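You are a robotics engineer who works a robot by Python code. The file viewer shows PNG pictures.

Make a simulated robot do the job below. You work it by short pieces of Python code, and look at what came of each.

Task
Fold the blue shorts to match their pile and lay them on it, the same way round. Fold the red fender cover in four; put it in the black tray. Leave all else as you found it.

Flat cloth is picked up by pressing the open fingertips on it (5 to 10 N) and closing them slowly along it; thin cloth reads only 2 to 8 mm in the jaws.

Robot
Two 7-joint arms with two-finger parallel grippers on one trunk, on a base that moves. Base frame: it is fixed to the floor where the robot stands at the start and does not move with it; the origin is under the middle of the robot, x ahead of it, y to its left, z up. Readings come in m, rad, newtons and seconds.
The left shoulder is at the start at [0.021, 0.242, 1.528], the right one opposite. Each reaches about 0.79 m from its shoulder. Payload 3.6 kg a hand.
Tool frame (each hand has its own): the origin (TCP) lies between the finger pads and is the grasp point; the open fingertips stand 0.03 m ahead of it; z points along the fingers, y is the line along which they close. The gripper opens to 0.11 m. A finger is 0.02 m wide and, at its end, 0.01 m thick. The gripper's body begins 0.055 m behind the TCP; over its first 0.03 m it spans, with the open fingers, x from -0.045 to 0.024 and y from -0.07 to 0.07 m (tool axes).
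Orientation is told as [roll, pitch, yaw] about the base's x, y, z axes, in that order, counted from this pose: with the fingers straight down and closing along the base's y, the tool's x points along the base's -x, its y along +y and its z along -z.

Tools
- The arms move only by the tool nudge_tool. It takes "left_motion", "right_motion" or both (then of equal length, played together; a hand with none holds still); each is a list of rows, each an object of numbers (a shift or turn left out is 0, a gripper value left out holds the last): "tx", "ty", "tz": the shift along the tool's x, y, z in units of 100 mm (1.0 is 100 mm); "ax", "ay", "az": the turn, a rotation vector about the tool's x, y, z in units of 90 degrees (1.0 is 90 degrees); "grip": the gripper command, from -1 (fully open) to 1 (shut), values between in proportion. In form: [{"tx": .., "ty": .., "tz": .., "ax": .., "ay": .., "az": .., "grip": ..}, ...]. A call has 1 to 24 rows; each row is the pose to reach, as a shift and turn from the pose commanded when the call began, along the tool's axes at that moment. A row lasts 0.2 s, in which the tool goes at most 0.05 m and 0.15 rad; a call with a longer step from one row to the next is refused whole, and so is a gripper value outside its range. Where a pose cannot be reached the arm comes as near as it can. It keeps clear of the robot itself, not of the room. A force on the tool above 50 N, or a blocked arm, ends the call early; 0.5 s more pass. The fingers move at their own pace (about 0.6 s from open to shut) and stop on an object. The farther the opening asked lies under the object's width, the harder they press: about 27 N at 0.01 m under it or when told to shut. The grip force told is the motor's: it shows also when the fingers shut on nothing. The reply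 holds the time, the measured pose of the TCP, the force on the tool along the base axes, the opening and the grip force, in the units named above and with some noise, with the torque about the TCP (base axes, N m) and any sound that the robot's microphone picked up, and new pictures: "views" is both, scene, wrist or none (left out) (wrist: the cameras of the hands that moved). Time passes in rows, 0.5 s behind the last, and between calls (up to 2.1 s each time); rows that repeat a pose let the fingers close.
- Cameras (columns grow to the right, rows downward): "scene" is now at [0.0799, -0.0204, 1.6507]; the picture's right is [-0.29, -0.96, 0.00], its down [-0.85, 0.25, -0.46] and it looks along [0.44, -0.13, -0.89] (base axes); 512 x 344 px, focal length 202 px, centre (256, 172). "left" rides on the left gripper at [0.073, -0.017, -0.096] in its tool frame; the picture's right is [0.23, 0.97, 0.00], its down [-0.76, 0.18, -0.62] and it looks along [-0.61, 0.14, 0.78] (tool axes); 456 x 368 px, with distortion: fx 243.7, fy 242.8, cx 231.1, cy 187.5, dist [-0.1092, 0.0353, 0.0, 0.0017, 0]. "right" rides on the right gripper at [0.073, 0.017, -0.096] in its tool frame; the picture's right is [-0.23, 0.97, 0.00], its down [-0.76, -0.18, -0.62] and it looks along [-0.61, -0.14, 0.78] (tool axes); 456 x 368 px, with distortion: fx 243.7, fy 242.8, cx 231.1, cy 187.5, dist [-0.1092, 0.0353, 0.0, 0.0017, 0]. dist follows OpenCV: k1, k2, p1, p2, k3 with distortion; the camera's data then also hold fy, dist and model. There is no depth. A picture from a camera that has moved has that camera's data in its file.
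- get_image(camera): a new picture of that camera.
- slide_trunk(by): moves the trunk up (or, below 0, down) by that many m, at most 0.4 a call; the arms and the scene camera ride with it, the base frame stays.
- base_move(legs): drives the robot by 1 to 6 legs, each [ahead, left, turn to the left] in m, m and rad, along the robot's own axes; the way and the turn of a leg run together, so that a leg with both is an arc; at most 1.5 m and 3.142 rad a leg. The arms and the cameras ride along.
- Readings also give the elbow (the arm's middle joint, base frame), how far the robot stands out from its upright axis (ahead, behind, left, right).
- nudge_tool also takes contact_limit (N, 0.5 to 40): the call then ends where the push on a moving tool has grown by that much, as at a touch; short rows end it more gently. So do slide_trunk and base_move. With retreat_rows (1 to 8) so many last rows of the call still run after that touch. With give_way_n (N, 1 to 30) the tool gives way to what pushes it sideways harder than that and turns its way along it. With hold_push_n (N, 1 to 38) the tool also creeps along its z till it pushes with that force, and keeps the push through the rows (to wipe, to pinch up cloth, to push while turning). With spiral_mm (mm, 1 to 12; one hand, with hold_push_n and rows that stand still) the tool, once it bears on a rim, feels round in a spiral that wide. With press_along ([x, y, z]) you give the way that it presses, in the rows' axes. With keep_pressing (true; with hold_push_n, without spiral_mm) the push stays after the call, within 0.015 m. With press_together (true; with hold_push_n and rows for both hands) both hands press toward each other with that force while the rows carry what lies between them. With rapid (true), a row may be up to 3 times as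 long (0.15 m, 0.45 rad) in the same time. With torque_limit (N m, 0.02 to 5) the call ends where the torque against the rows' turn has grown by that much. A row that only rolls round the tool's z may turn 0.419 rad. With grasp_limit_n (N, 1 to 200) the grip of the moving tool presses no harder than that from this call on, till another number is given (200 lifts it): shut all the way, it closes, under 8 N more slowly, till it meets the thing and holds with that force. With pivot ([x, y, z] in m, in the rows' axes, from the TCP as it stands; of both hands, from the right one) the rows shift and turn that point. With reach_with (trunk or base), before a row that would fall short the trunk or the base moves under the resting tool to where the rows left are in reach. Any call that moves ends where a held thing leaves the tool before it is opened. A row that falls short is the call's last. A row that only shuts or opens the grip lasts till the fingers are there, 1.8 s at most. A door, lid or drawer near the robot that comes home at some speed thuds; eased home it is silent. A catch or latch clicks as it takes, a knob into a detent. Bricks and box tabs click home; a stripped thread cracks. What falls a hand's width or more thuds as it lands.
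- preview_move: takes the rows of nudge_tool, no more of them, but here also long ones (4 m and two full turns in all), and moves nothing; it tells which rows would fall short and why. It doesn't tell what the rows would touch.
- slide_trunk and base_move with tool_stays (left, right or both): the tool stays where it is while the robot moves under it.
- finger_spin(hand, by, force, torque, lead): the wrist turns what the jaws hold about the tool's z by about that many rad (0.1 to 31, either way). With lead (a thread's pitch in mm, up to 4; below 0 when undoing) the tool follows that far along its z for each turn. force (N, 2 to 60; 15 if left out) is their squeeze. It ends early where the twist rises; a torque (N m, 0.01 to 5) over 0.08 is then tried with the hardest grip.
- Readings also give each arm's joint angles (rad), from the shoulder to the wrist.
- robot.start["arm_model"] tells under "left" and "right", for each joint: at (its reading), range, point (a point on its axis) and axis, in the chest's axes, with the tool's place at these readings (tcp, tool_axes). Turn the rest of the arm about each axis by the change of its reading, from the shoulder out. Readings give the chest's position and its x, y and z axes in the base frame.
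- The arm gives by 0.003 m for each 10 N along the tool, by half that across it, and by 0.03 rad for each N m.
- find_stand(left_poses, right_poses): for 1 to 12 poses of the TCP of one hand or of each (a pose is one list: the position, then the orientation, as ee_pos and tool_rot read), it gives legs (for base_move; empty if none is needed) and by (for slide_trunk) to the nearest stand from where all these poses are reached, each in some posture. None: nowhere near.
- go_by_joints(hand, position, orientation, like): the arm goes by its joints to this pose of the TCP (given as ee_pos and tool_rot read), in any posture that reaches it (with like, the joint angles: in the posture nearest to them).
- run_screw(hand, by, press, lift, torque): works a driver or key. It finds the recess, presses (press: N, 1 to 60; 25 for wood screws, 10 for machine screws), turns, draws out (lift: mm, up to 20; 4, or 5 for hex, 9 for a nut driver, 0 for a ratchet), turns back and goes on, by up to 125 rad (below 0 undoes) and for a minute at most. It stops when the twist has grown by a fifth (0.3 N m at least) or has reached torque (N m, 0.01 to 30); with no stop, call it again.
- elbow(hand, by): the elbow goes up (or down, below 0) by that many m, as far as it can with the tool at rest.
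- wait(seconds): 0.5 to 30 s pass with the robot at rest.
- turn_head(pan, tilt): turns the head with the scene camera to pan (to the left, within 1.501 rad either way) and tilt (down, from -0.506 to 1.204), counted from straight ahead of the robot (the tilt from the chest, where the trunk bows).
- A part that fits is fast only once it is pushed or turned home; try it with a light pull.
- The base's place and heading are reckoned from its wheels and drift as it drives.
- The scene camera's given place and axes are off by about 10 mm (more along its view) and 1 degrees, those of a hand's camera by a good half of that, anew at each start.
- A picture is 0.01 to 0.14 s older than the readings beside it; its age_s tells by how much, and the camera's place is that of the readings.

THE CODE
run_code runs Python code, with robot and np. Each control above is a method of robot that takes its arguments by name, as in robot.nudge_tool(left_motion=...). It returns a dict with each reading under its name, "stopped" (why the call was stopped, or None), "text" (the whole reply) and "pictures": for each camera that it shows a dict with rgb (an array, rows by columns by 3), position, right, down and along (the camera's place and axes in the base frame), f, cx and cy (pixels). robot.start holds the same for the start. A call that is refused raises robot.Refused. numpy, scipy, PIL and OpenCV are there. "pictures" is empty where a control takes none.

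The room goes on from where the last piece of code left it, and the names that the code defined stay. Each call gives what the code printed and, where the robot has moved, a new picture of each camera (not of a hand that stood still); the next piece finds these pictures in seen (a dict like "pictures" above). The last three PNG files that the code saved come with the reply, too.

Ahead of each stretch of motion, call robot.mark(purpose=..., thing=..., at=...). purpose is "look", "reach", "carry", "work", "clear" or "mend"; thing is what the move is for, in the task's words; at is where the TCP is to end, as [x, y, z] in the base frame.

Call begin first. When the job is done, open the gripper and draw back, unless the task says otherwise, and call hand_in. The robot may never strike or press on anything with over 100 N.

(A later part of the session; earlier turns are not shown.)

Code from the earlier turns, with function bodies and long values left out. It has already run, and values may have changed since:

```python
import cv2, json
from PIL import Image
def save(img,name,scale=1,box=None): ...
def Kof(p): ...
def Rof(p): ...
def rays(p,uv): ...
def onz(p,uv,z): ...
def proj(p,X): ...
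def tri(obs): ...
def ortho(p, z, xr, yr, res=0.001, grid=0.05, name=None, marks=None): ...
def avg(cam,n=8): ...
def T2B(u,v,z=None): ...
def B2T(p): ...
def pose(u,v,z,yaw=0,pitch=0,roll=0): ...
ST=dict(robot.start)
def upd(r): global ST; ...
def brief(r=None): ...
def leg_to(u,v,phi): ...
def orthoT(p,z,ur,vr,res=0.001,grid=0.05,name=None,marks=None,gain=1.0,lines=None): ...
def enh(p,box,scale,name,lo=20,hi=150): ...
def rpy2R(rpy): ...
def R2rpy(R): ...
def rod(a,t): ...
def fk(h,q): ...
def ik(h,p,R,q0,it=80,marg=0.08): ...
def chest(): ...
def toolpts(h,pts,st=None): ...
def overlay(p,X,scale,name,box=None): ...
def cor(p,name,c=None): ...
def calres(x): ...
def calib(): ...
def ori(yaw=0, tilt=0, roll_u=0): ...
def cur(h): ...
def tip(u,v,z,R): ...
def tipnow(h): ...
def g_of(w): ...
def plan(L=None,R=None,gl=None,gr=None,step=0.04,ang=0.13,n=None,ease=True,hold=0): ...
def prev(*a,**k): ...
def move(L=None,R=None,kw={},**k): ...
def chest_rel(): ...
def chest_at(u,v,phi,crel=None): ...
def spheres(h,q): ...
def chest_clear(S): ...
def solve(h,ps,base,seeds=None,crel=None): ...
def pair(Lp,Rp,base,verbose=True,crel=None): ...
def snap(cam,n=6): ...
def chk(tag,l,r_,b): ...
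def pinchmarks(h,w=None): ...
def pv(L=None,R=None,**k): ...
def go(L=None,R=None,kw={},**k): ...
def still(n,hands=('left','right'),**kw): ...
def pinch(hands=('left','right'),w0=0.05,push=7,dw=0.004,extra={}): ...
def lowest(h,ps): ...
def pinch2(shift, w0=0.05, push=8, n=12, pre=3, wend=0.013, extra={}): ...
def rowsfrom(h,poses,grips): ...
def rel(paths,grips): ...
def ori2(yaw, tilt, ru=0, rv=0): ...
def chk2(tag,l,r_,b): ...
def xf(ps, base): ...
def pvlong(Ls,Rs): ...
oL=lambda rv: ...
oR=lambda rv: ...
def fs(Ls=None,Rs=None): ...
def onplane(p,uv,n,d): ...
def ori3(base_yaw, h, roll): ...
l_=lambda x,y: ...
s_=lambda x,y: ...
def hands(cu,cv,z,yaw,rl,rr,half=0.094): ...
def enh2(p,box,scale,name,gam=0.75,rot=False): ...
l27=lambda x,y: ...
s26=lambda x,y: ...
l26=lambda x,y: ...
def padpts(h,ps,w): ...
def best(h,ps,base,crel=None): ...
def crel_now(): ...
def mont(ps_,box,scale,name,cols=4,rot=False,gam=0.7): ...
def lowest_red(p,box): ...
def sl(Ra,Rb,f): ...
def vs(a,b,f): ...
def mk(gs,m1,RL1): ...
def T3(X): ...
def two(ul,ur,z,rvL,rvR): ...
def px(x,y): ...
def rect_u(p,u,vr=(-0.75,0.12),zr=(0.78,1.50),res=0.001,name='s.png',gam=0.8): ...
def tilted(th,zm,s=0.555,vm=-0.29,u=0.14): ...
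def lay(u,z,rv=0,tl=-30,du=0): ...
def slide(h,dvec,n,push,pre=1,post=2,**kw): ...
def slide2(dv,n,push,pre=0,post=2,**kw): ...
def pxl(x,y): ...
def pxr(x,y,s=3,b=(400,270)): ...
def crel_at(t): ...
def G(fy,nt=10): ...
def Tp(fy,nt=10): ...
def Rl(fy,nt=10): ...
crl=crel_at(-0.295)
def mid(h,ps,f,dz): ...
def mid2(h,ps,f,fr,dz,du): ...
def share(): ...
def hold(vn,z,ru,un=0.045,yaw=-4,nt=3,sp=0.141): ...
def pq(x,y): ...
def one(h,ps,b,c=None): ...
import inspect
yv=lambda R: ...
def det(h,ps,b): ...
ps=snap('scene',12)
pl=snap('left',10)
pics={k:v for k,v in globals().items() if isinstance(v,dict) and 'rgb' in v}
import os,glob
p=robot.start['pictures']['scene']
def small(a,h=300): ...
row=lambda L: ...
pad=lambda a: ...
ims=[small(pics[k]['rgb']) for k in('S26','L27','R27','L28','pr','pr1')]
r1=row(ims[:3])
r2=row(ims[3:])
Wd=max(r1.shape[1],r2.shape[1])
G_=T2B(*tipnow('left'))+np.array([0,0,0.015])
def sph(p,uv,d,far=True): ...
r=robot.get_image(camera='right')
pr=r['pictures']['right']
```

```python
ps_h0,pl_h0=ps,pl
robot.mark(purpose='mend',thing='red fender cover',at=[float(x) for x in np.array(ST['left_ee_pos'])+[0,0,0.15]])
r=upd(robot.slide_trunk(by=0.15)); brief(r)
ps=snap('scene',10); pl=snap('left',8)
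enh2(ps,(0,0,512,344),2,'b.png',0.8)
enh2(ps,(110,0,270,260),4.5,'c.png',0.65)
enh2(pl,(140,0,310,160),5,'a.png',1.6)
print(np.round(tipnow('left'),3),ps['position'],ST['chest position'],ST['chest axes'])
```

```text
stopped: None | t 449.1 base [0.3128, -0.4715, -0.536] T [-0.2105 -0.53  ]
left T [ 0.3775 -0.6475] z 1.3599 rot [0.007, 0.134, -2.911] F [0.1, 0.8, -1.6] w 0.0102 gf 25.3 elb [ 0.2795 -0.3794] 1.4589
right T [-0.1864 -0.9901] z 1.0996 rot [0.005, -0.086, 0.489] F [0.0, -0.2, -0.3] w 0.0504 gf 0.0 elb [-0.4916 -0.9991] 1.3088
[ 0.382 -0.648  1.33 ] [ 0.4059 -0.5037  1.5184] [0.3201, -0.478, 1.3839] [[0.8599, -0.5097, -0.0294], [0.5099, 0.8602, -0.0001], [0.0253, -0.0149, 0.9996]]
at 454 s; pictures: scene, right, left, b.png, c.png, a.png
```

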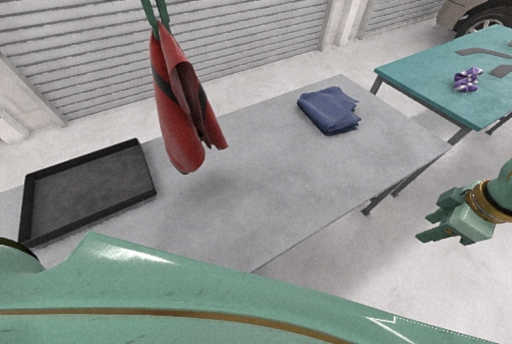

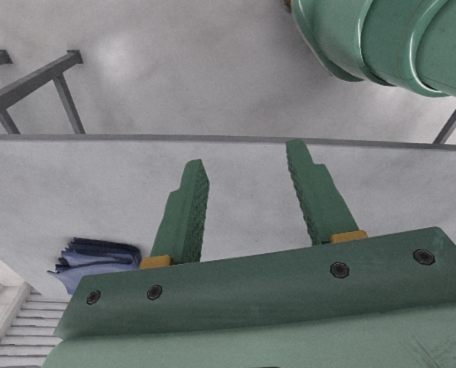

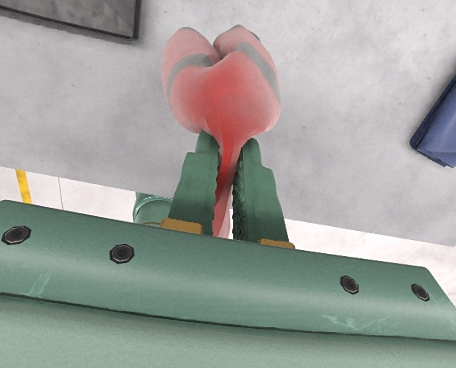

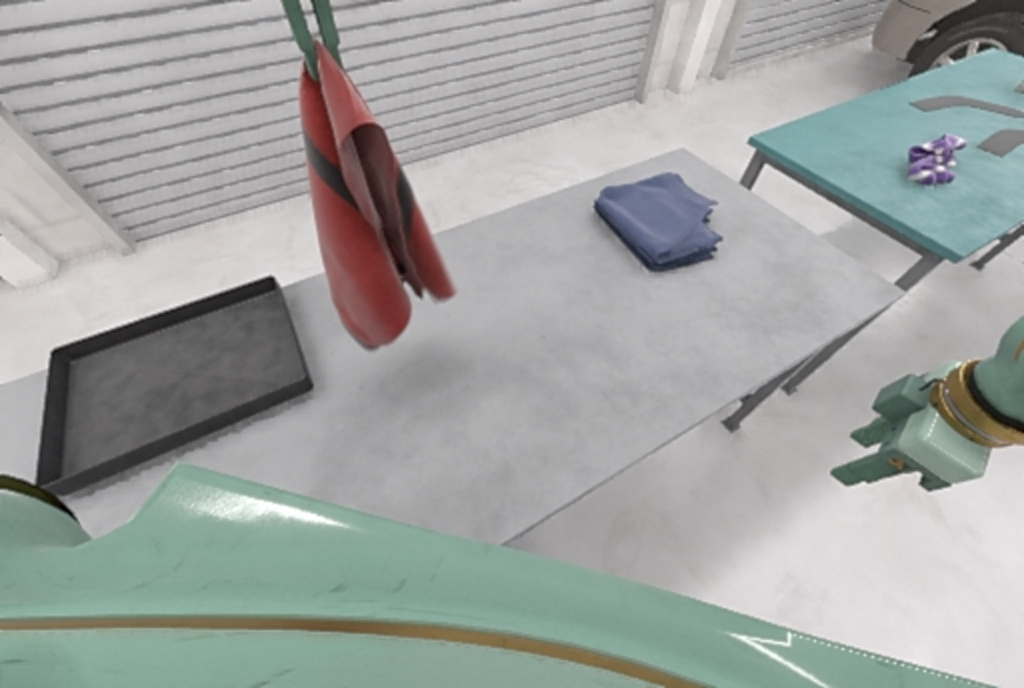

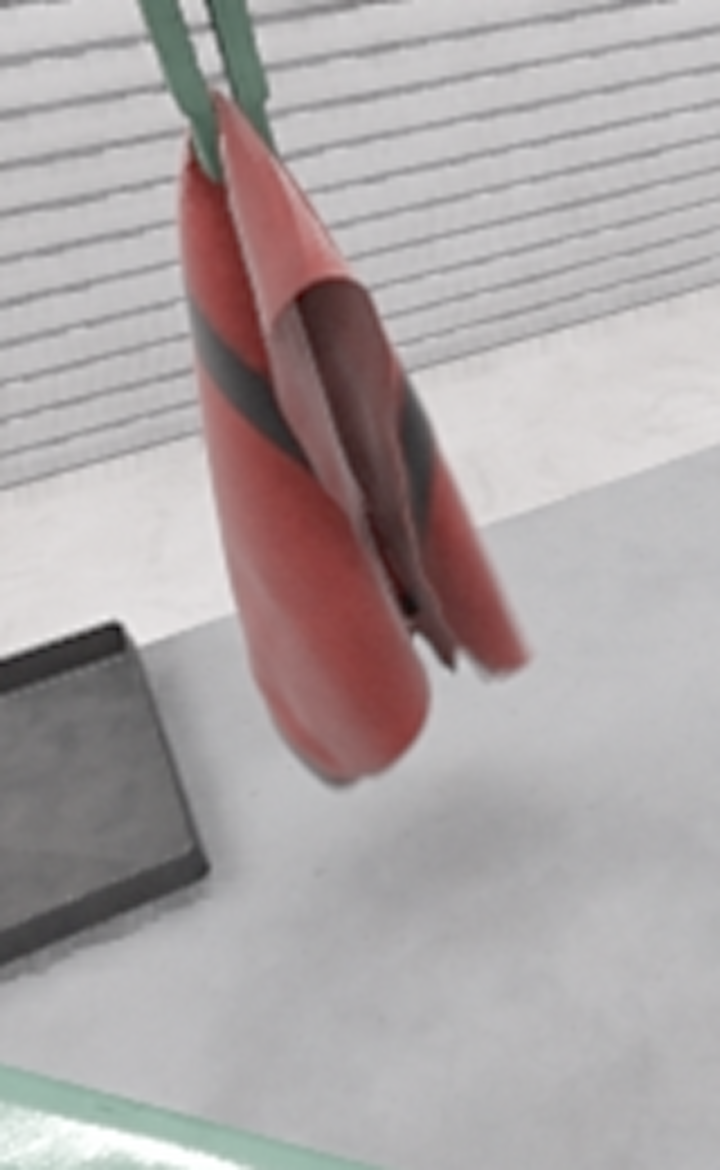

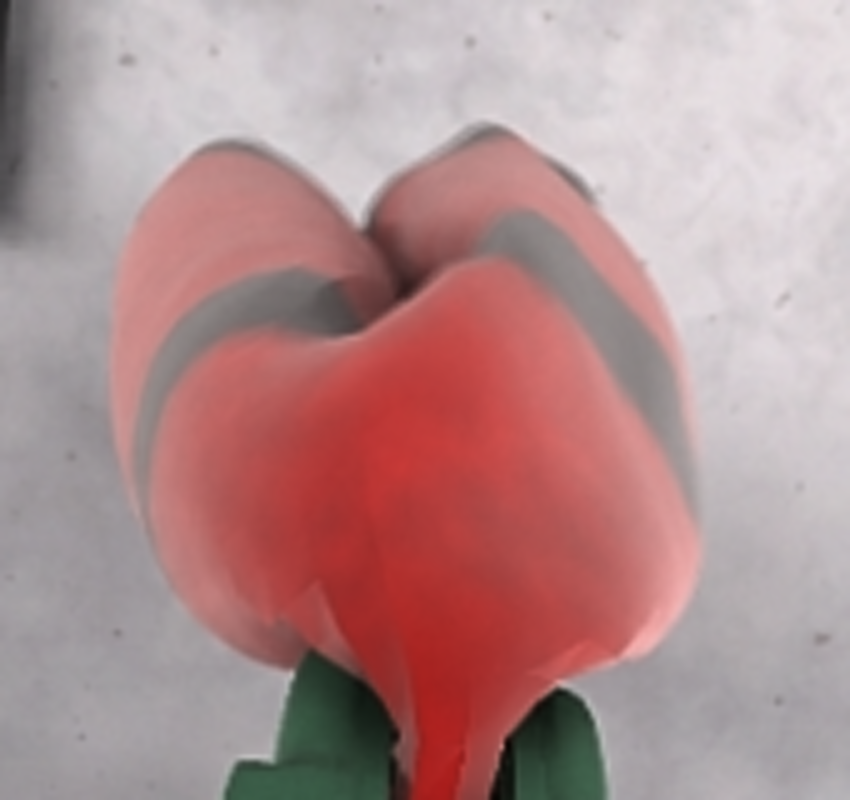

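```python
crl=crel_now() if callable(globals().get('crel_now')) else crl
print(crl)
b=(-0.2105,-0.53,-43.5)
def camof(h,ps_):
    p,R=ps_; s=1 if h=='right' else -1
    return p+R@np.array([0.073,0.017*s,-0.096])
for (u,v,z,yw,tl) in((0.13,-0.80,1.10,25,62),(0.15,-0.84,1.10,35,62),(0.12,-0.78,1.08,22,65),(0.16,-0.86,1.08,42,65)):
    P_=tip(u,v,z,ori(yw,tl,0))
    print((u,v,z,yw,tl),np.round(T3(camof('right',P_)),3),det('right',P_,b),pv(R=[P_])[:120])
```

```text
(array([ 0.0096, -0.0019,  1.3839]), array([[ 0.9996, -0.0009,  0.0294],
       [ 0.0009,  1.    ,  0.0001],
       [-0.0294, -0.0001,  0.9996]]))
(0.13, -0.8, 1.1, 25, 62) [-0.009 -0.846  1.095] (np.float64(0.135), np.float64(0.59), np.float64(0.36)) every row is in reach
(0.15, -0.84, 1.1, 35, 62) [ 0.021 -0.91   1.095] (np.float64(0.131), np.float64(0.87), np.float64(0.36)) every row is in reach
(0.12, -0.78, 1.08, 22, 65) [-0.021 -0.819  1.067] (np.float64(0.136), np.float64(0.55), np.float64(0.329)) every row is in reach
(0.16, -0.86, 1.08, 42, 65) [ 0.041 -0.944  1.067] (np.float64(0.098), np.float64(0.77), np.float64(0.313)) every row is in reach
at 454 s; pictures: scene
```

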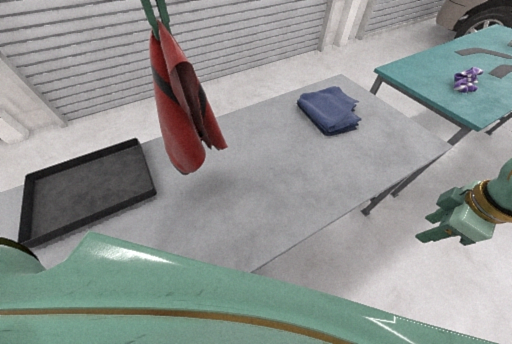

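```python
def fake(h,ps_,ref):
    p,R=ps_; p0,R0_=cur(h); q=dict(ref)
    Q=R@R0_.T
    q['position']=p+Q@(np.array(ref['position'])-p0)
    for k in('right','down','along'): q[k]=Q@np.array(ref[k])
    return q
pr=snap('right',1)
for (u,v,z,yw,tl) in((0.16,-0.80,1.05,32,65),(0.17,-0.82,1.03,38,68),(0.15,-0.78,1.02,28,68)):
    P_=tip(u,v,z,ori(yw,tl,0)); q=fake('right',P_,pr)
    print((u,v,z,yw,tl),det('right',P_,b),np.round(proj(q,np.array([T2B(0.37,-0.66,zz) for zz in(0.86,0.95,1.05,1.15,1.25,1.33)]))).tolist())
```

```text
(0.16, -0.8, 1.05, 32, 65) (np.float64(0.106), np.float64(0.85), np.float64(0.299)) [[232.0, 17.0], [244.0, 76.0], [256.0, 140.0], [267.0, 198.0], [276.0, 250.0], [282.0, 287.0]]
(0.17, -0.82, 1.03, 38, 68) (np.float64(0.093), np.float64(0.76), np.float64(0.269)) [[230.0, 21.0], [242.0, 81.0], [254.0, 144.0], [264.0, 200.0], [273.0, 249.0], [279.0, 284.0]]
(0.15, -0.78, 1.02, 28, 68) (np.float64(0.115), np.float64(0.89), np.float64(0.259)) [[231.0, 27.0], [243.0, 88.0], [255.0, 150.0], [265.0, 207.0], [274.0, 255.0], [280.0, 290.0]]
at 454 s; pictures: none, as the robot has not moved
```

```python
P_=tip(0.16,-0.805,1.04,ori(35,67,0))
robot.mark(purpose='look',thing='red fender cover',at=[float(x) for x in P_[0]])
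r=go(R=[P_],gr=0.11,step=0.045)
pr=snap('right',10); ps=snap('scene',8)
enh2(pr,(0,0,456,368),2,'a.png',0.8,True)
enh2(pr,(170,0,340,260),5,'b.png',0.65,True)
```

```text
stopped: None | t 456.7 base [0.3128, -0.4715, -0.536] T [-0.2105 -0.53  ]
left T [ 0.3774 -0.6472] z 1.3609 rot [0.007, 0.136, -2.911] F [0.4, 0.5, -2.0] w 0.0102 gf 25.4 elb [ 0.2792 -0.3792] 1.4599
right T [ 0.1378 -0.8197] z 1.0529 rot [-0.006, -1.168, 0.845] F [-0.8, -0.8, 1.1] w 0.1098 gf 0.0 elb [-0.2945 -0.9021] 1.1321
["right joints allow a turn about the tool's z of: [4.538, -2.269]"]
at 457 s; pictures: scene, right, a.png, b.png
```

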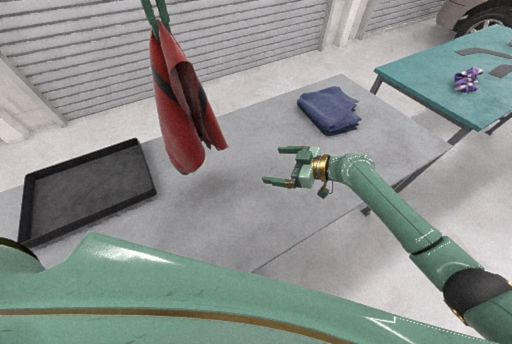

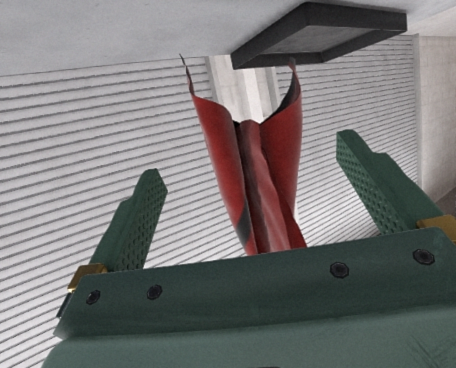

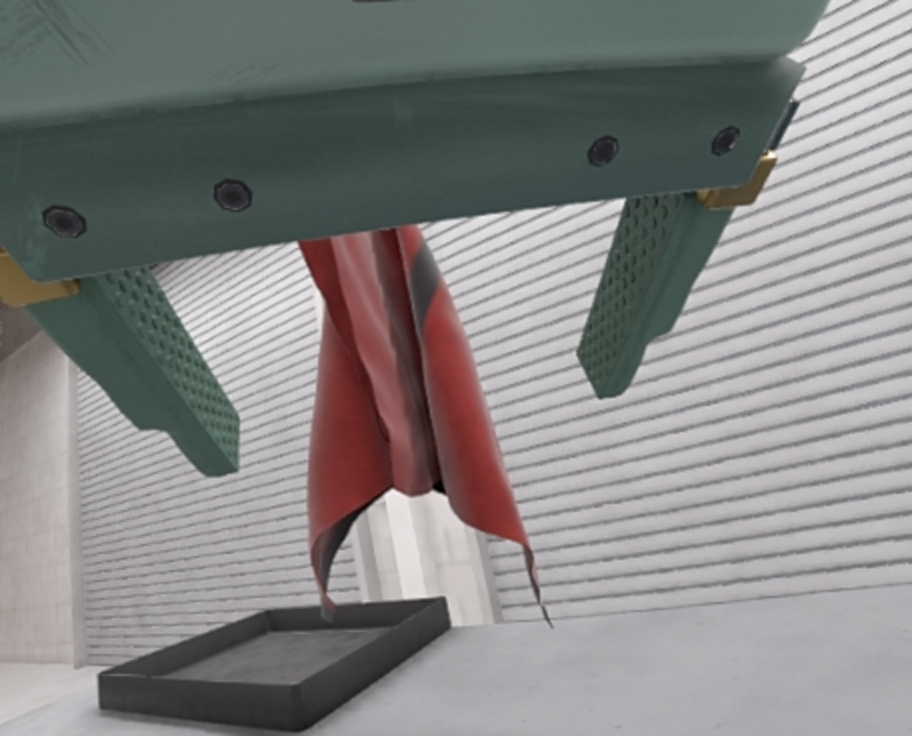

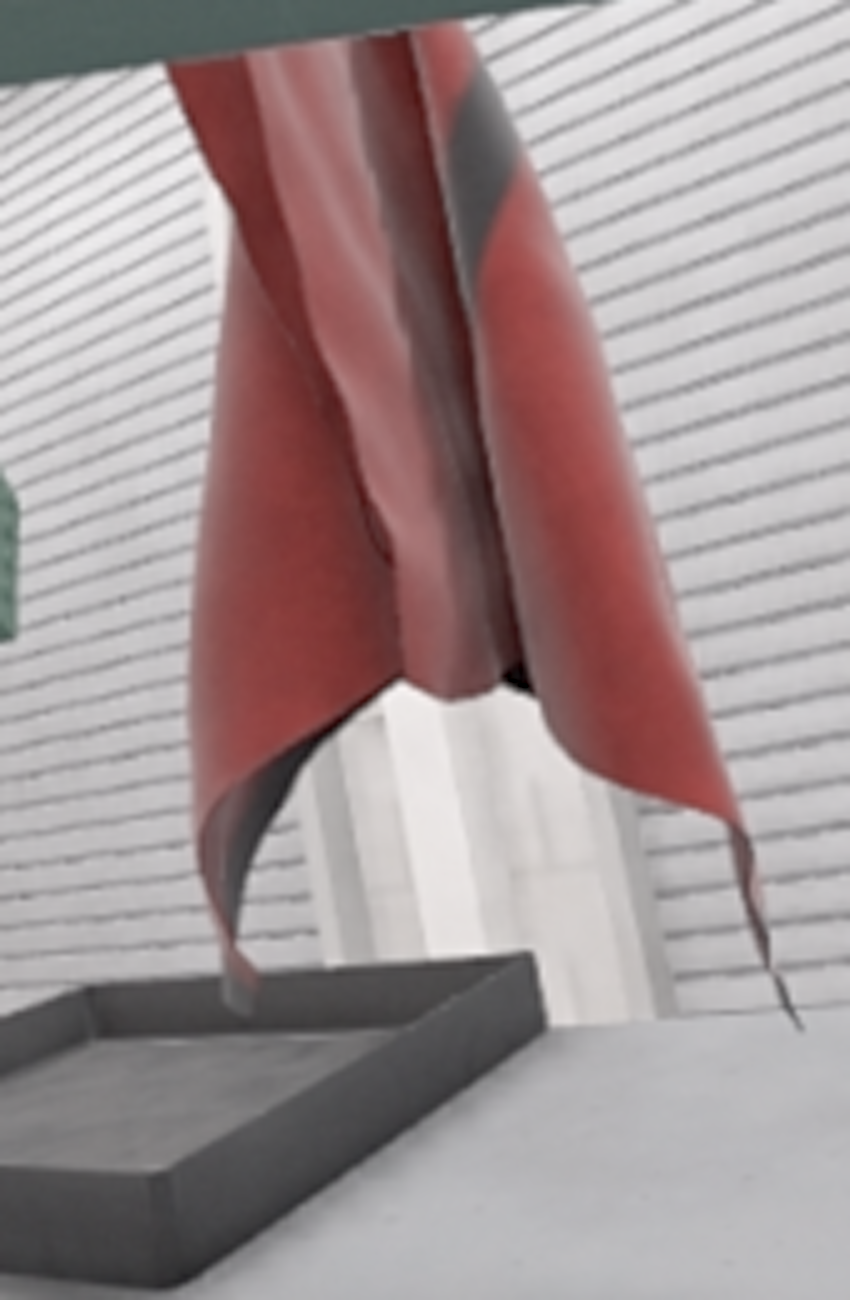

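```python
ps=snap('scene',14); pr=snap('right',8)
enh2(ps,(160,120,240,190),12,'a.png',0.7)
enh2(pr,(165,40,315,140),7,'b.png',0.7)
for nm,uv in(('B1',(292,57)),('B2',(180,54)),('Acentre',(250,120))):
    o=np.array(pr['position']); r_=rays(pr,np.array([uv],float))[0]; r_/=np.linalg.norm(r_)
    for d in(0.3,0.35,0.4,0.45,0.5):
        X=o+r_*d; print(nm,d,np.round(T3(X),3),np.round(proj(ps,X[None])[0],1),'dist G %.3f'%np.linalg.norm(X-T2B(*tipnow('left'))))
```

```text
(obs)
B1 0.3 [ 0.24  -0.67   0.959] 223.4 dist G 0.399
B1 0.35 [ 0.274 -0.635  0.949] 210.0 dist G 0.397
B1 0.4 [ 0.309 -0.6    0.939] 197.2 dist G 0.401
B1 0.45 [ 0.343 -0.565  0.93 ] 184.9 dist G 0.411
B1 0.5 [ 0.377 -0.53   0.92 ] 173.1 dist G 0.427
B2 0.3 [ 0.3   -0.773  0.93 ] 242.7 dist G 0.428
B2 0.35 [ 0.345 -0.755  0.916] 233.4 dist G 0.430
B2 0.4 [ 0.389 -0.736  0.902] 224.7 dist G 0.439
B2 0.45 [ 0.433 -0.718  0.887] 216.7 dist G 0.452
B2 0.5 [ 0.478 -0.7    0.873] 209.1 dist G 0.471
Acentre 0.3 [ 0.282 -0.711  1.016] 227.3 dist G 0.337
Acentre 0.35 [ 0.323 -0.683  1.016] 214.1 dist G 0.322
Acentre 0.4 [ 0.364 -0.655  1.016] 201.4 dist G 0.316
Acentre 0.45 [ 0.406 -0.627  1.016] 189.2 dist G 0.317
Acentre 0.5 [ 0.447 -0.599  1.016] 177.5 dist G 0.325
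at 457 s; pictures: a.png, b.png
```

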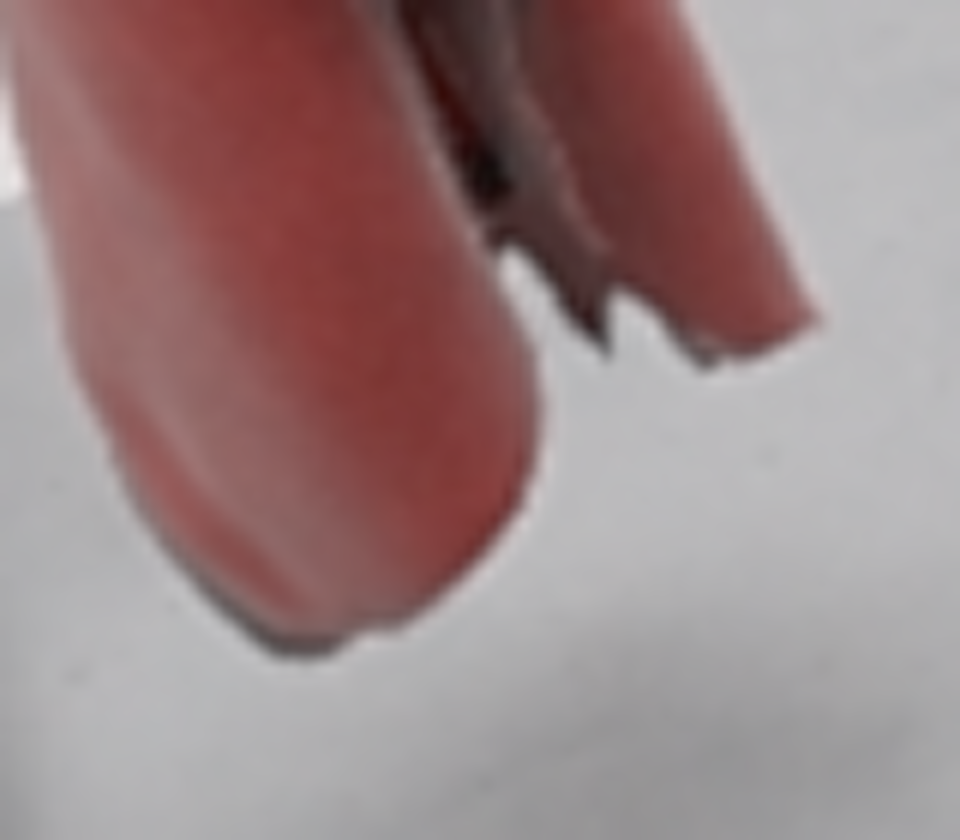

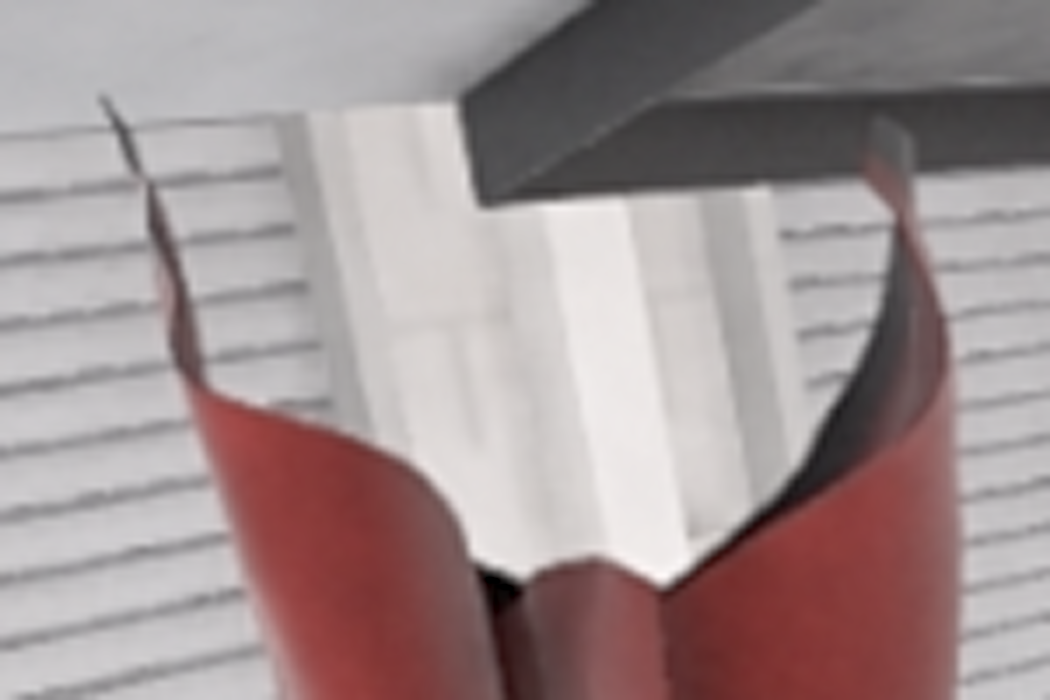

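```python
WL=[tip(0.375,-0.652,1.27,ori(-180,-8,0)),tip(0.27,-0.705,1.17,ori(-180,-4,0)),tip(0.14,-0.77,1.03,ori(-180,3,3))]
WR=[tip(0.11,-0.93,1.04,ori(42,58,0)),tip(0.12,-1.01,1.03,ori(48,46,0)),tip(0.17,-1.03,1.01,ori(52,38,0))]
for a_,b_ in zip(WL,WR): pair(a_,b_,b,crel=crl)
pair(tip(0.04,-0.83,0.86,ori(-180,8,5)),WR[-1],b,crel=crl)
q=fake('right',WR[-1],pr); print(np.round(proj(q,np.array([T2B(0.37,-0.75,0.8),T2B(0.29,-0.6,0.8),T2B(0.1,-0.8,0.8)]))))
print(pv(WL,WR,step=0.025))
```

```text
(-0.2105, -0.53, -43.5) score 1.81 arms 0.424 | L cc 0.159 jm 0.54 tz 0.54 [ 1.7  0.8 -1.4  1.5  2.3 -2.3 -0.9] | R cc 0.111 jm 0.81 tz 0.31 [ 0.7  0.5 -0.7  1.3  2.1 -1.3 -0.9]
(-0.2105, -0.53, -43.5) score 2.30 arms 0.320 | L cc 0.149 jm 0.72 tz 0.53 [ 1.6  0.7 -1.5  1.7  2.1 -2.  -0.7] | R cc 0.103 jm 0.69 tz 0.34 [ 1.   0.3 -0.9  0.7  2.2 -1.6 -1. ]
(-0.2105, -0.53, -43.5) no IK 5 0
(-0.2105, -0.53, -43.5) no IK 5 0
[[256. 122.]
 [322. 123.]
 [376.  25.]]
right hand would fall short: row 16, 17, 18, 19, 20, 21 (row 16: the arm is stretched; short by 0.005 m and 0.017 rad; the last pose is in reach with the trunk moved by -0.1 m; with reach_with the robot looks for a place from which the rows are in reach)
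at 457 s; pictures: scene
```

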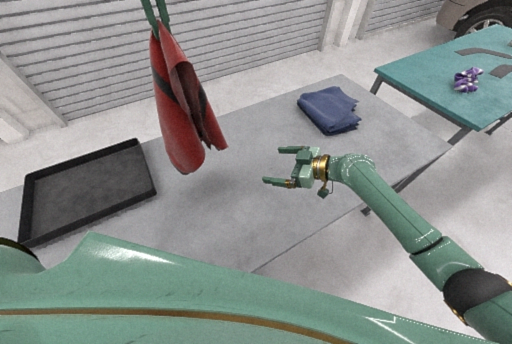

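```python
WR=[tip(0.10,-0.90,1.045,ori(38,60,0)),tip(0.08,-0.97,1.05,ori(41,52,0)),tip(0.08,-1.01,1.05,ori(44,44,0))]
for a_,b_ in zip(WL,WR): pair(a_,b_,b,crel=crl)
pair(tip(0.04,-0.81,0.86,ori(-180,8,5)),WR[-1],b,crel=crl)
q=fake('right',WR[-1],pr); print(np.round(proj(q,np.array([T2B(0.37,-0.75,0.8),T2B(0.29,-0.6,0.8),T2B(0.1,-0.8,0.8)]))))
print(pv(WL,WR,step=0.025))
```

```text
(-0.2105, -0.53, -43.5) score 1.81 arms 0.413 | L cc 0.159 jm 0.54 tz 0.54 [ 1.7  0.8 -1.4  1.5  2.3 -2.3 -0.9] | R cc 0.119 jm 0.90 tz 0.31 [ 0.6  0.5 -0.8  1.5  2.  -1.1 -0.8]
(-0.2105, -0.53, -43.5) score 2.39 arms 0.311 | L cc 0.149 jm 0.72 tz 0.53 [ 1.6  0.7 -1.5  1.7  2.1 -2.  -0.7] | R cc 0.121 jm 0.84 tz 0.33 [ 0.7  0.5 -0.7  1.3  2.  -1.5 -0.8]
(-0.2105, -0.53, -43.5) score 2.57 arms 0.172 | L cc 0.111 jm 0.77 tz 0.41 [ 1.4  0.4 -1.7  1.6  1.9 -1.7 -0.6] | R cc 0.116 jm 0.87 tz 0.35 [ 0.8  0.5 -0.7  1.1  2.  -1.7 -0.7]
(-0.2105, -0.53, -43.5) score 1.27 arms 0.130 | L cc 0.044 jm 0.38 tz 0.23 [ 0.9 -0.  -1.5  1.   1.5 -1.6 -0.9] | R cc 0.116 jm 0.87 tz 0.35 [ 0.8  0.5 -0.7  1.1  2.  -1.7 -0.7]
[[239.  99.]
 [305.  94.]
 [322.   2.]]
every row is in reach
at 457 s; pictures: scene
```

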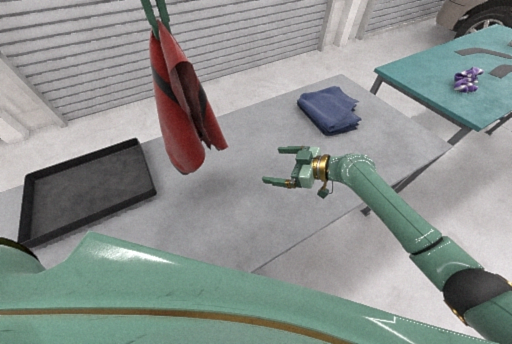

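```python
robot.mark(purpose='mend',thing='red fender cover',at=[float(x) for x in WL[-1][0]])
r=go(WL,WR,step=0.025,gr=0.06)
ps=snap('scene',6); pr=snap('right',6)
enh2(ps,(0,0,512,344),2,'a.png',0.8); enh2(pr,(0,0,456,368),2,'b.png',0.8,True)
```

```text
stopped: None | t 461.3 base [0.3128, -0.4715, -0.536] T [-0.2105 -0.53  ]
left T [ 0.1406 -0.7709] z 1.0588 rot [-0.054, -0.049, -2.909] F [0.1, 0.4, -0.9] w 0.0102 gf 25.6 elb [ 0.2454 -0.5121] 1.2979
right T [ 0.0641 -1.0252] z 1.0706 rot [0.0, -0.775, 0.991] F [-0.5, -0.6, 0.6] w 0.06 gf 0.1 elb [-0.2905 -0.9861] 1.2229
["left joints allow a turn about the tool's z of: [2.443, -4.014]", "right joints allow a turn about the tool's z of: [4.189, -2.269]"]
at 462 s; pictures: scene, right, left, a.png, b.png
```

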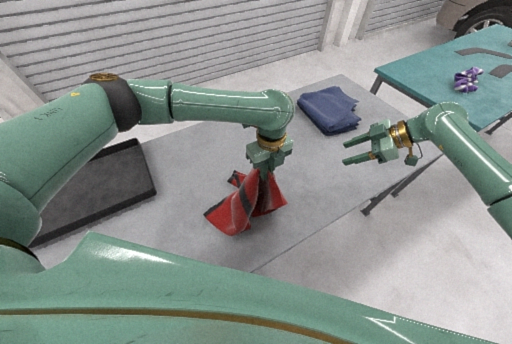

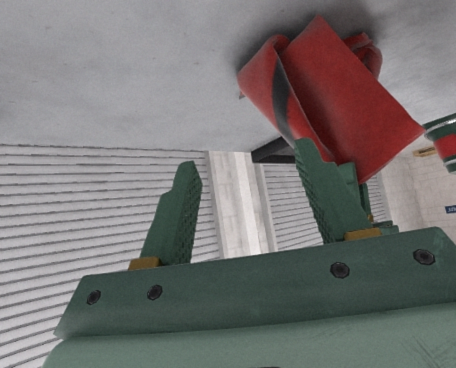

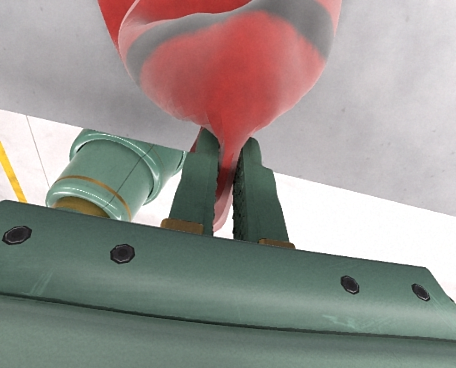

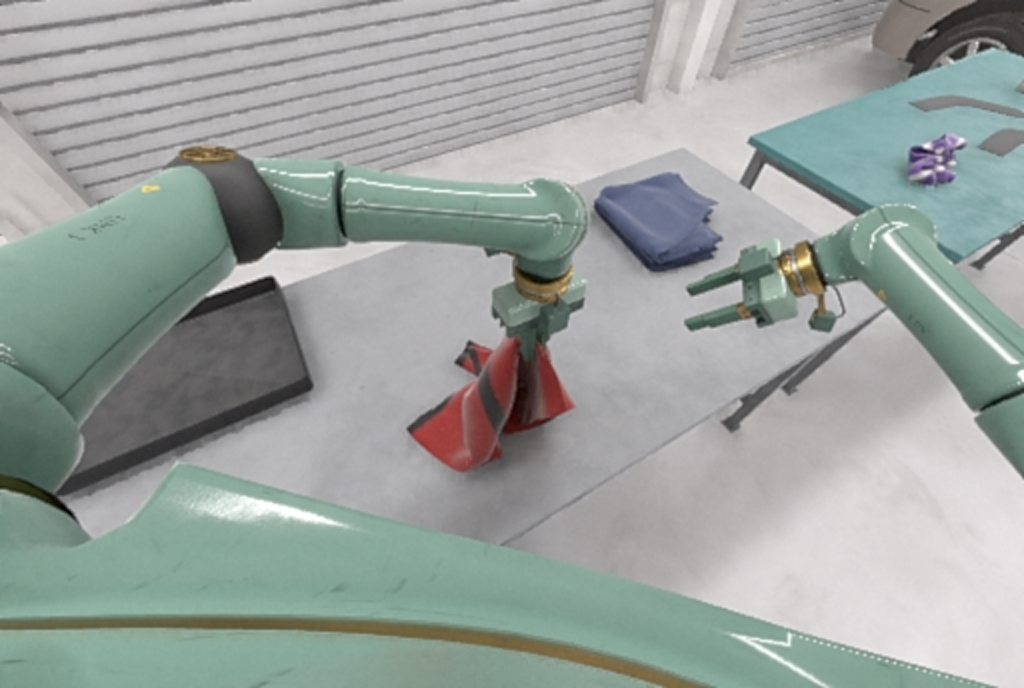

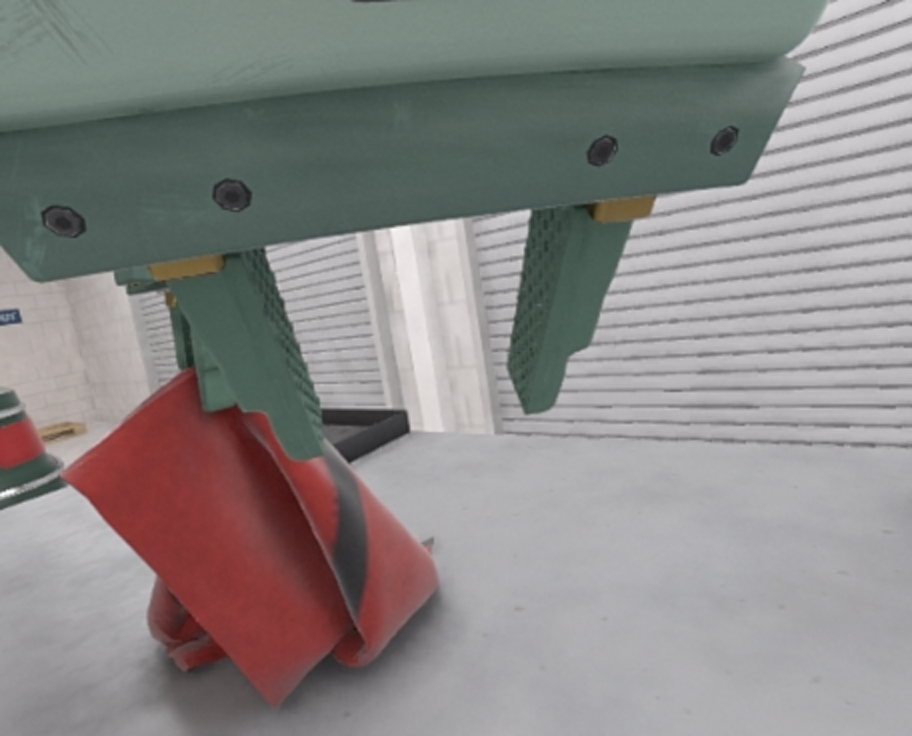

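```python
ps=snap('scene',12)
enh2(ps,(190,150,300,250),9,'a.png',0.7)
orthoT(ps,0.803,(-0.05,0.45),(-1.0,-0.45),res=0.0006,grid=0.05,name='b.png',gain=1.2)
```

```text
at 462 s; pictures: a.png, b.png
```

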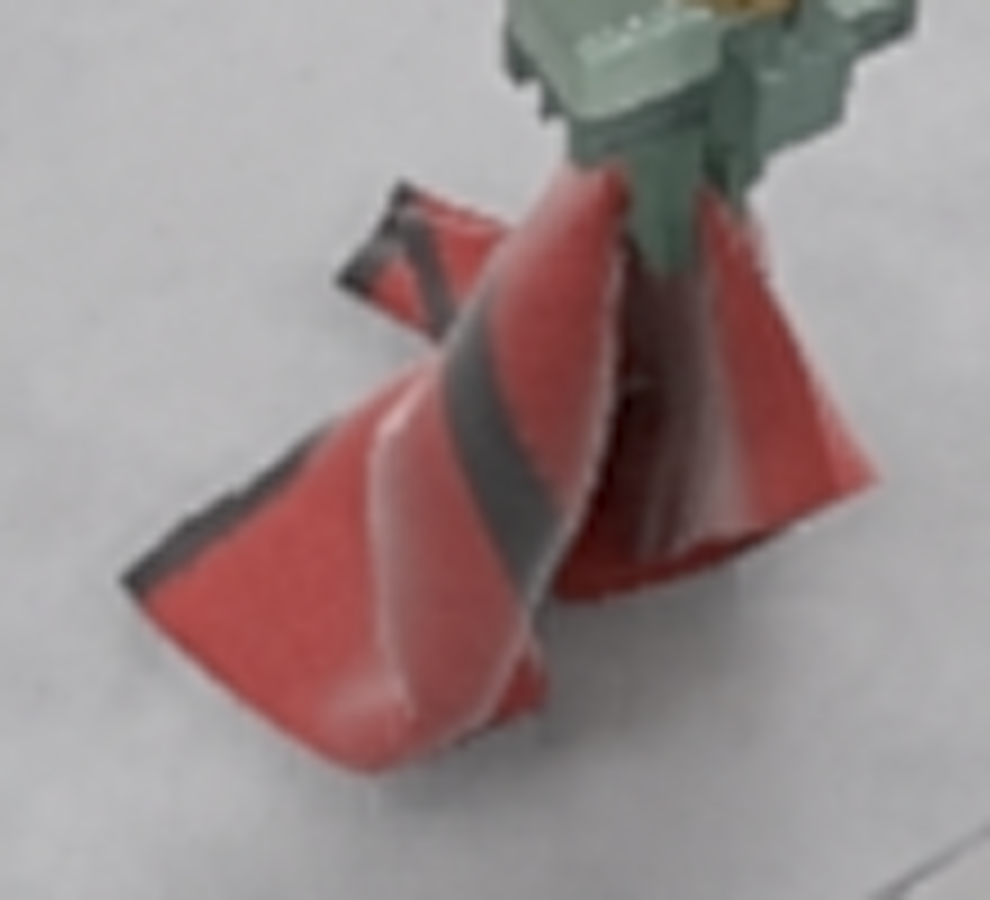

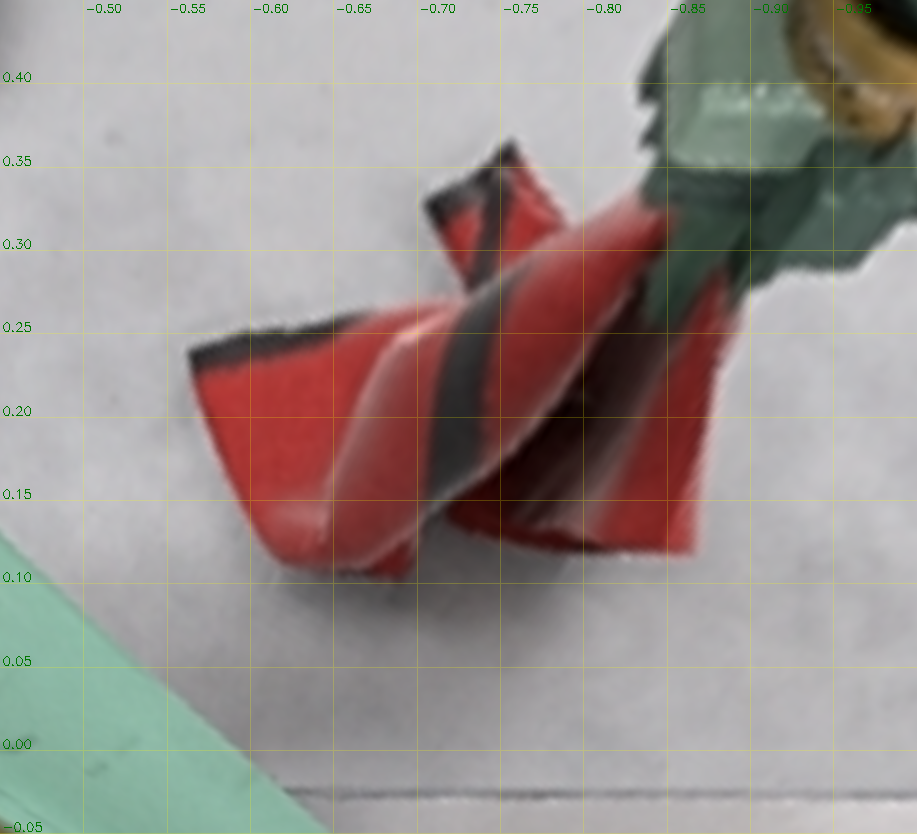

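```python
WL=[tip(0.115,-0.82,0.96,ori(-180,3,6)),tip(0.10,-0.865,0.885,ori(-180,3,8))]
WR=[tip(0.04,-1.06,1.06,ori(36,38,0)),tip(0.0,-1.10,1.07,ori(28,30,0))]
ok=[pair(a_,b_,b,crel=crl) for a_,b_ in zip(WL,WR)]
t=pv(WL,WR,step=0.025); print(t)
if 'every row' in t and all(o is not None and o[0]>0.8 for o in ok):
    robot.mark(purpose='mend',thing='red fender cover',at=[float(x) for x in WL[-1][0]])
    r=move(WL,WR,step=0.025)
    ps=snap('scene',6); enh2(ps,(190,150,330,270),7,'a.png',0.7)
```

```text
(-0.2105, -0.53, -43.5) score 1.67 arms 0.164 | L cc 0.074 jm 0.50 tz 0.33 [ 1.2  0.1 -1.7  1.2  1.9 -1.6 -0.8] | R cc 0.130 jm 0.93 tz 0.36 [ 0.8  0.6 -0.6  1.2  1.9 -1.7 -0.6]
(-0.2105, -0.53, -43.5) no IK 0 5
every row is in reach
at 462 s; pictures: scene
```

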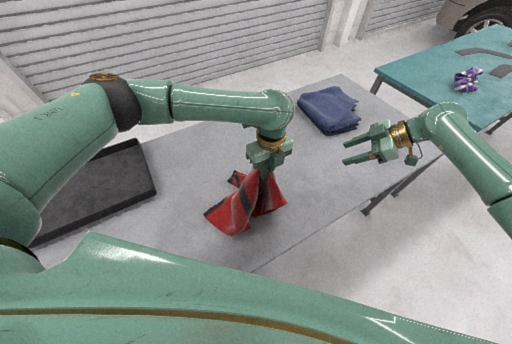

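```python
WL=[tip(0.115,-0.815,0.96,ori(-180,3,-2)),tip(0.10,-0.855,0.885,ori(-180,3,-8))]
ok=[pair(a_,b_,b,crel=crl) for a_,b_ in zip(WL,WR)]
t=pv(WL,WR,step=0.025); print(t)
if 'every row' in t and all(o is not None and o[0]>0.8 for o in ok):
    robot.mark(purpose='mend',thing='red fender cover',at=[float(x) for x in WL[-1][0]])
    r=move(WL,WR,step=0.025)
    ps=snap('scene',6); enh2(ps,(190,150,330,270),7,'a.png',0.7)
```

```text
(-0.2105, -0.53, -43.5) score 2.07 arms 0.181 | L cc 0.085 jm 0.62 tz 0.34 [ 1.   0.2 -1.4  1.4  1.6 -1.7 -0.7] | R cc 0.130 jm 0.93 tz 0.36 [ 0.8  0.6 -0.6  1.2  1.9 -1.7 -0.6]
(-0.2105, -0.53, -43.5) score 1.58 arms 0.217 | L cc 0.061 jm 0.47 tz 0.26 [ 1.   0.1 -1.5  1.1  1.4 -1.3 -1. ] | R cc 0.140 jm 1.00 tz 0.37 [ 0.8  0.7 -0.6  1.3  1.9 -1.8 -0.4]
every row is in reach
stopped: None | t 463.7 base [0.3128, -0.4715, -0.536] T [-0.2105 -0.53  ]
left T [ 0.1016 -0.8512] z 0.9152 rot [0.136, -0.052, -2.92] F [0.1, 0.4, 0.4] w 0.0102 gf 25.3 elb [ 0.1607 -0.5592] 1.208
right T [-0.0128 -1.1076] z 1.0967 rot [0.0, -0.522, 0.726] F [-0.1, -0.3, 0.0] w 0.06 gf 0.0 elb [-0.3502 -1.0133] 1.2589
["left joints allow a turn about the tool's z of: [1.92, -4.014]", "right joints allow a turn about the tool's z of: [3.665, -2.618]"]
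at 464 s; pictures: scene, right, left, a.png
```

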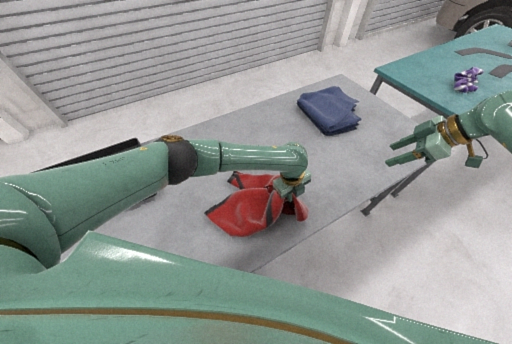

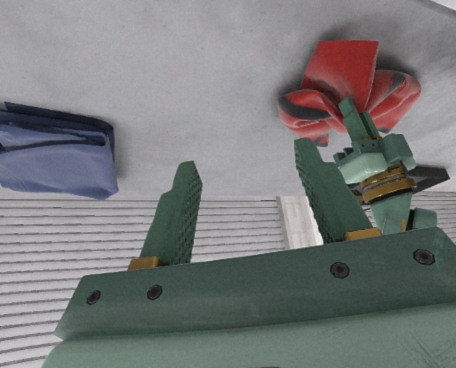

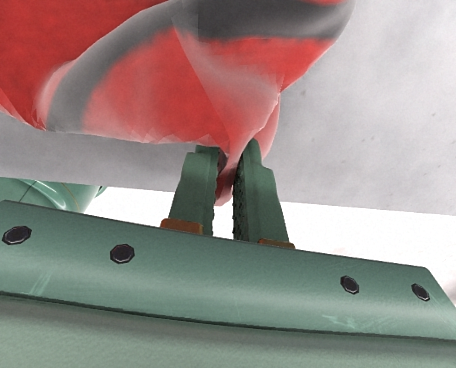

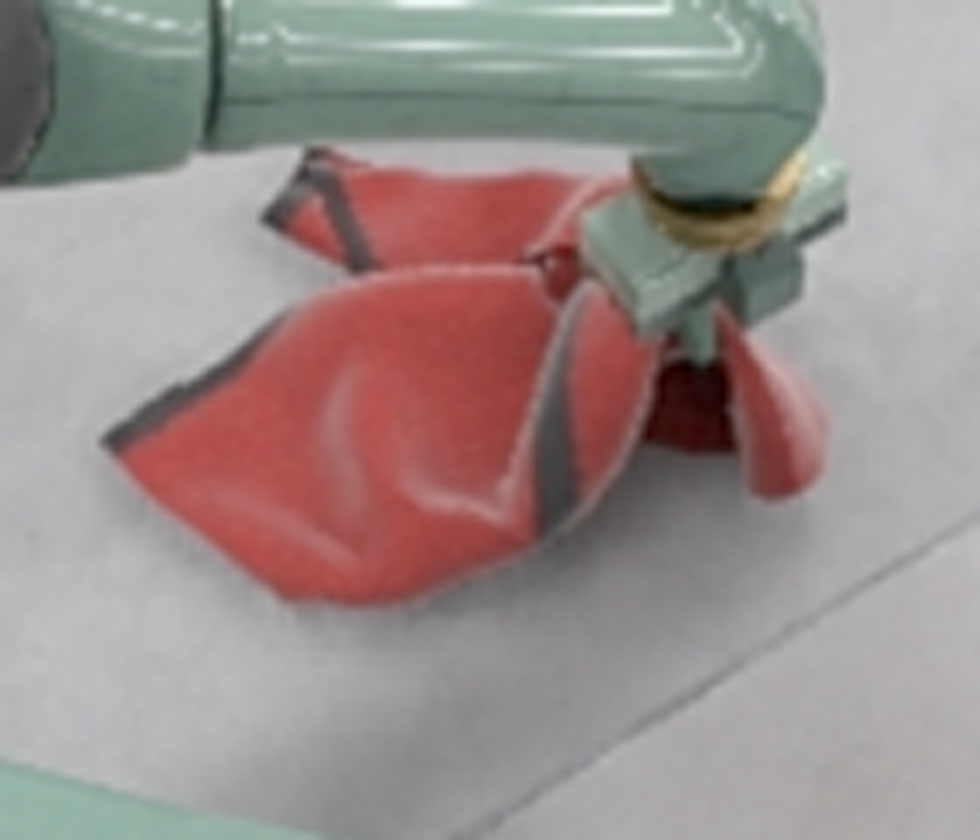

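```python
robot.mark(purpose='clear',thing='red fender cover',at=[float(x) for x in tip(0.12,-0.80,1.02,ori(-180,0,-5))[0]])
Rr=ori(-180,3,-8)
r=rel({'left':[tip(0.10,-0.855,0.885,Rr),tip(0.10,-0.855,0.887,Rr),tip(0.10,-0.852,0.905,Rr),tip(0.102,-0.846,0.935,Rr),tip(0.108,-0.833,0.972,ori(-180,2,-7)),tip(0.115,-0.815,1.005,ori(-180,1,-6)),tip(0.12,-0.803,1.02,ori(-180,0,-5))]},[0.04,0.045,0.045,0.045,0.045,0.045,0.045])
ps=snap('scene',8); enh2(ps,(190,150,330,270),7,'a.png',0.7)
```

```text
stopped: None | t 466.2 base [0.3128, -0.4715, -0.536] T [-0.2105 -0.53  ]
left T [ 0.1207 -0.7997] z 1.0497 rot [0.091, -0.002, -2.916] F [0.1, 0.4, 0.5] w 0.0453 gf 0.1 elb [ 0.2354 -0.52  ] 1.282
right T [-0.0128 -1.1072] z 1.0967 rot [0.002, -0.522, 0.726] F [0.2, -0.2, -0.1] w 0.06 gf 0.0 elb [-0.3501 -1.0135] 1.2579
at 466 s; pictures: scene, left, a.png
```

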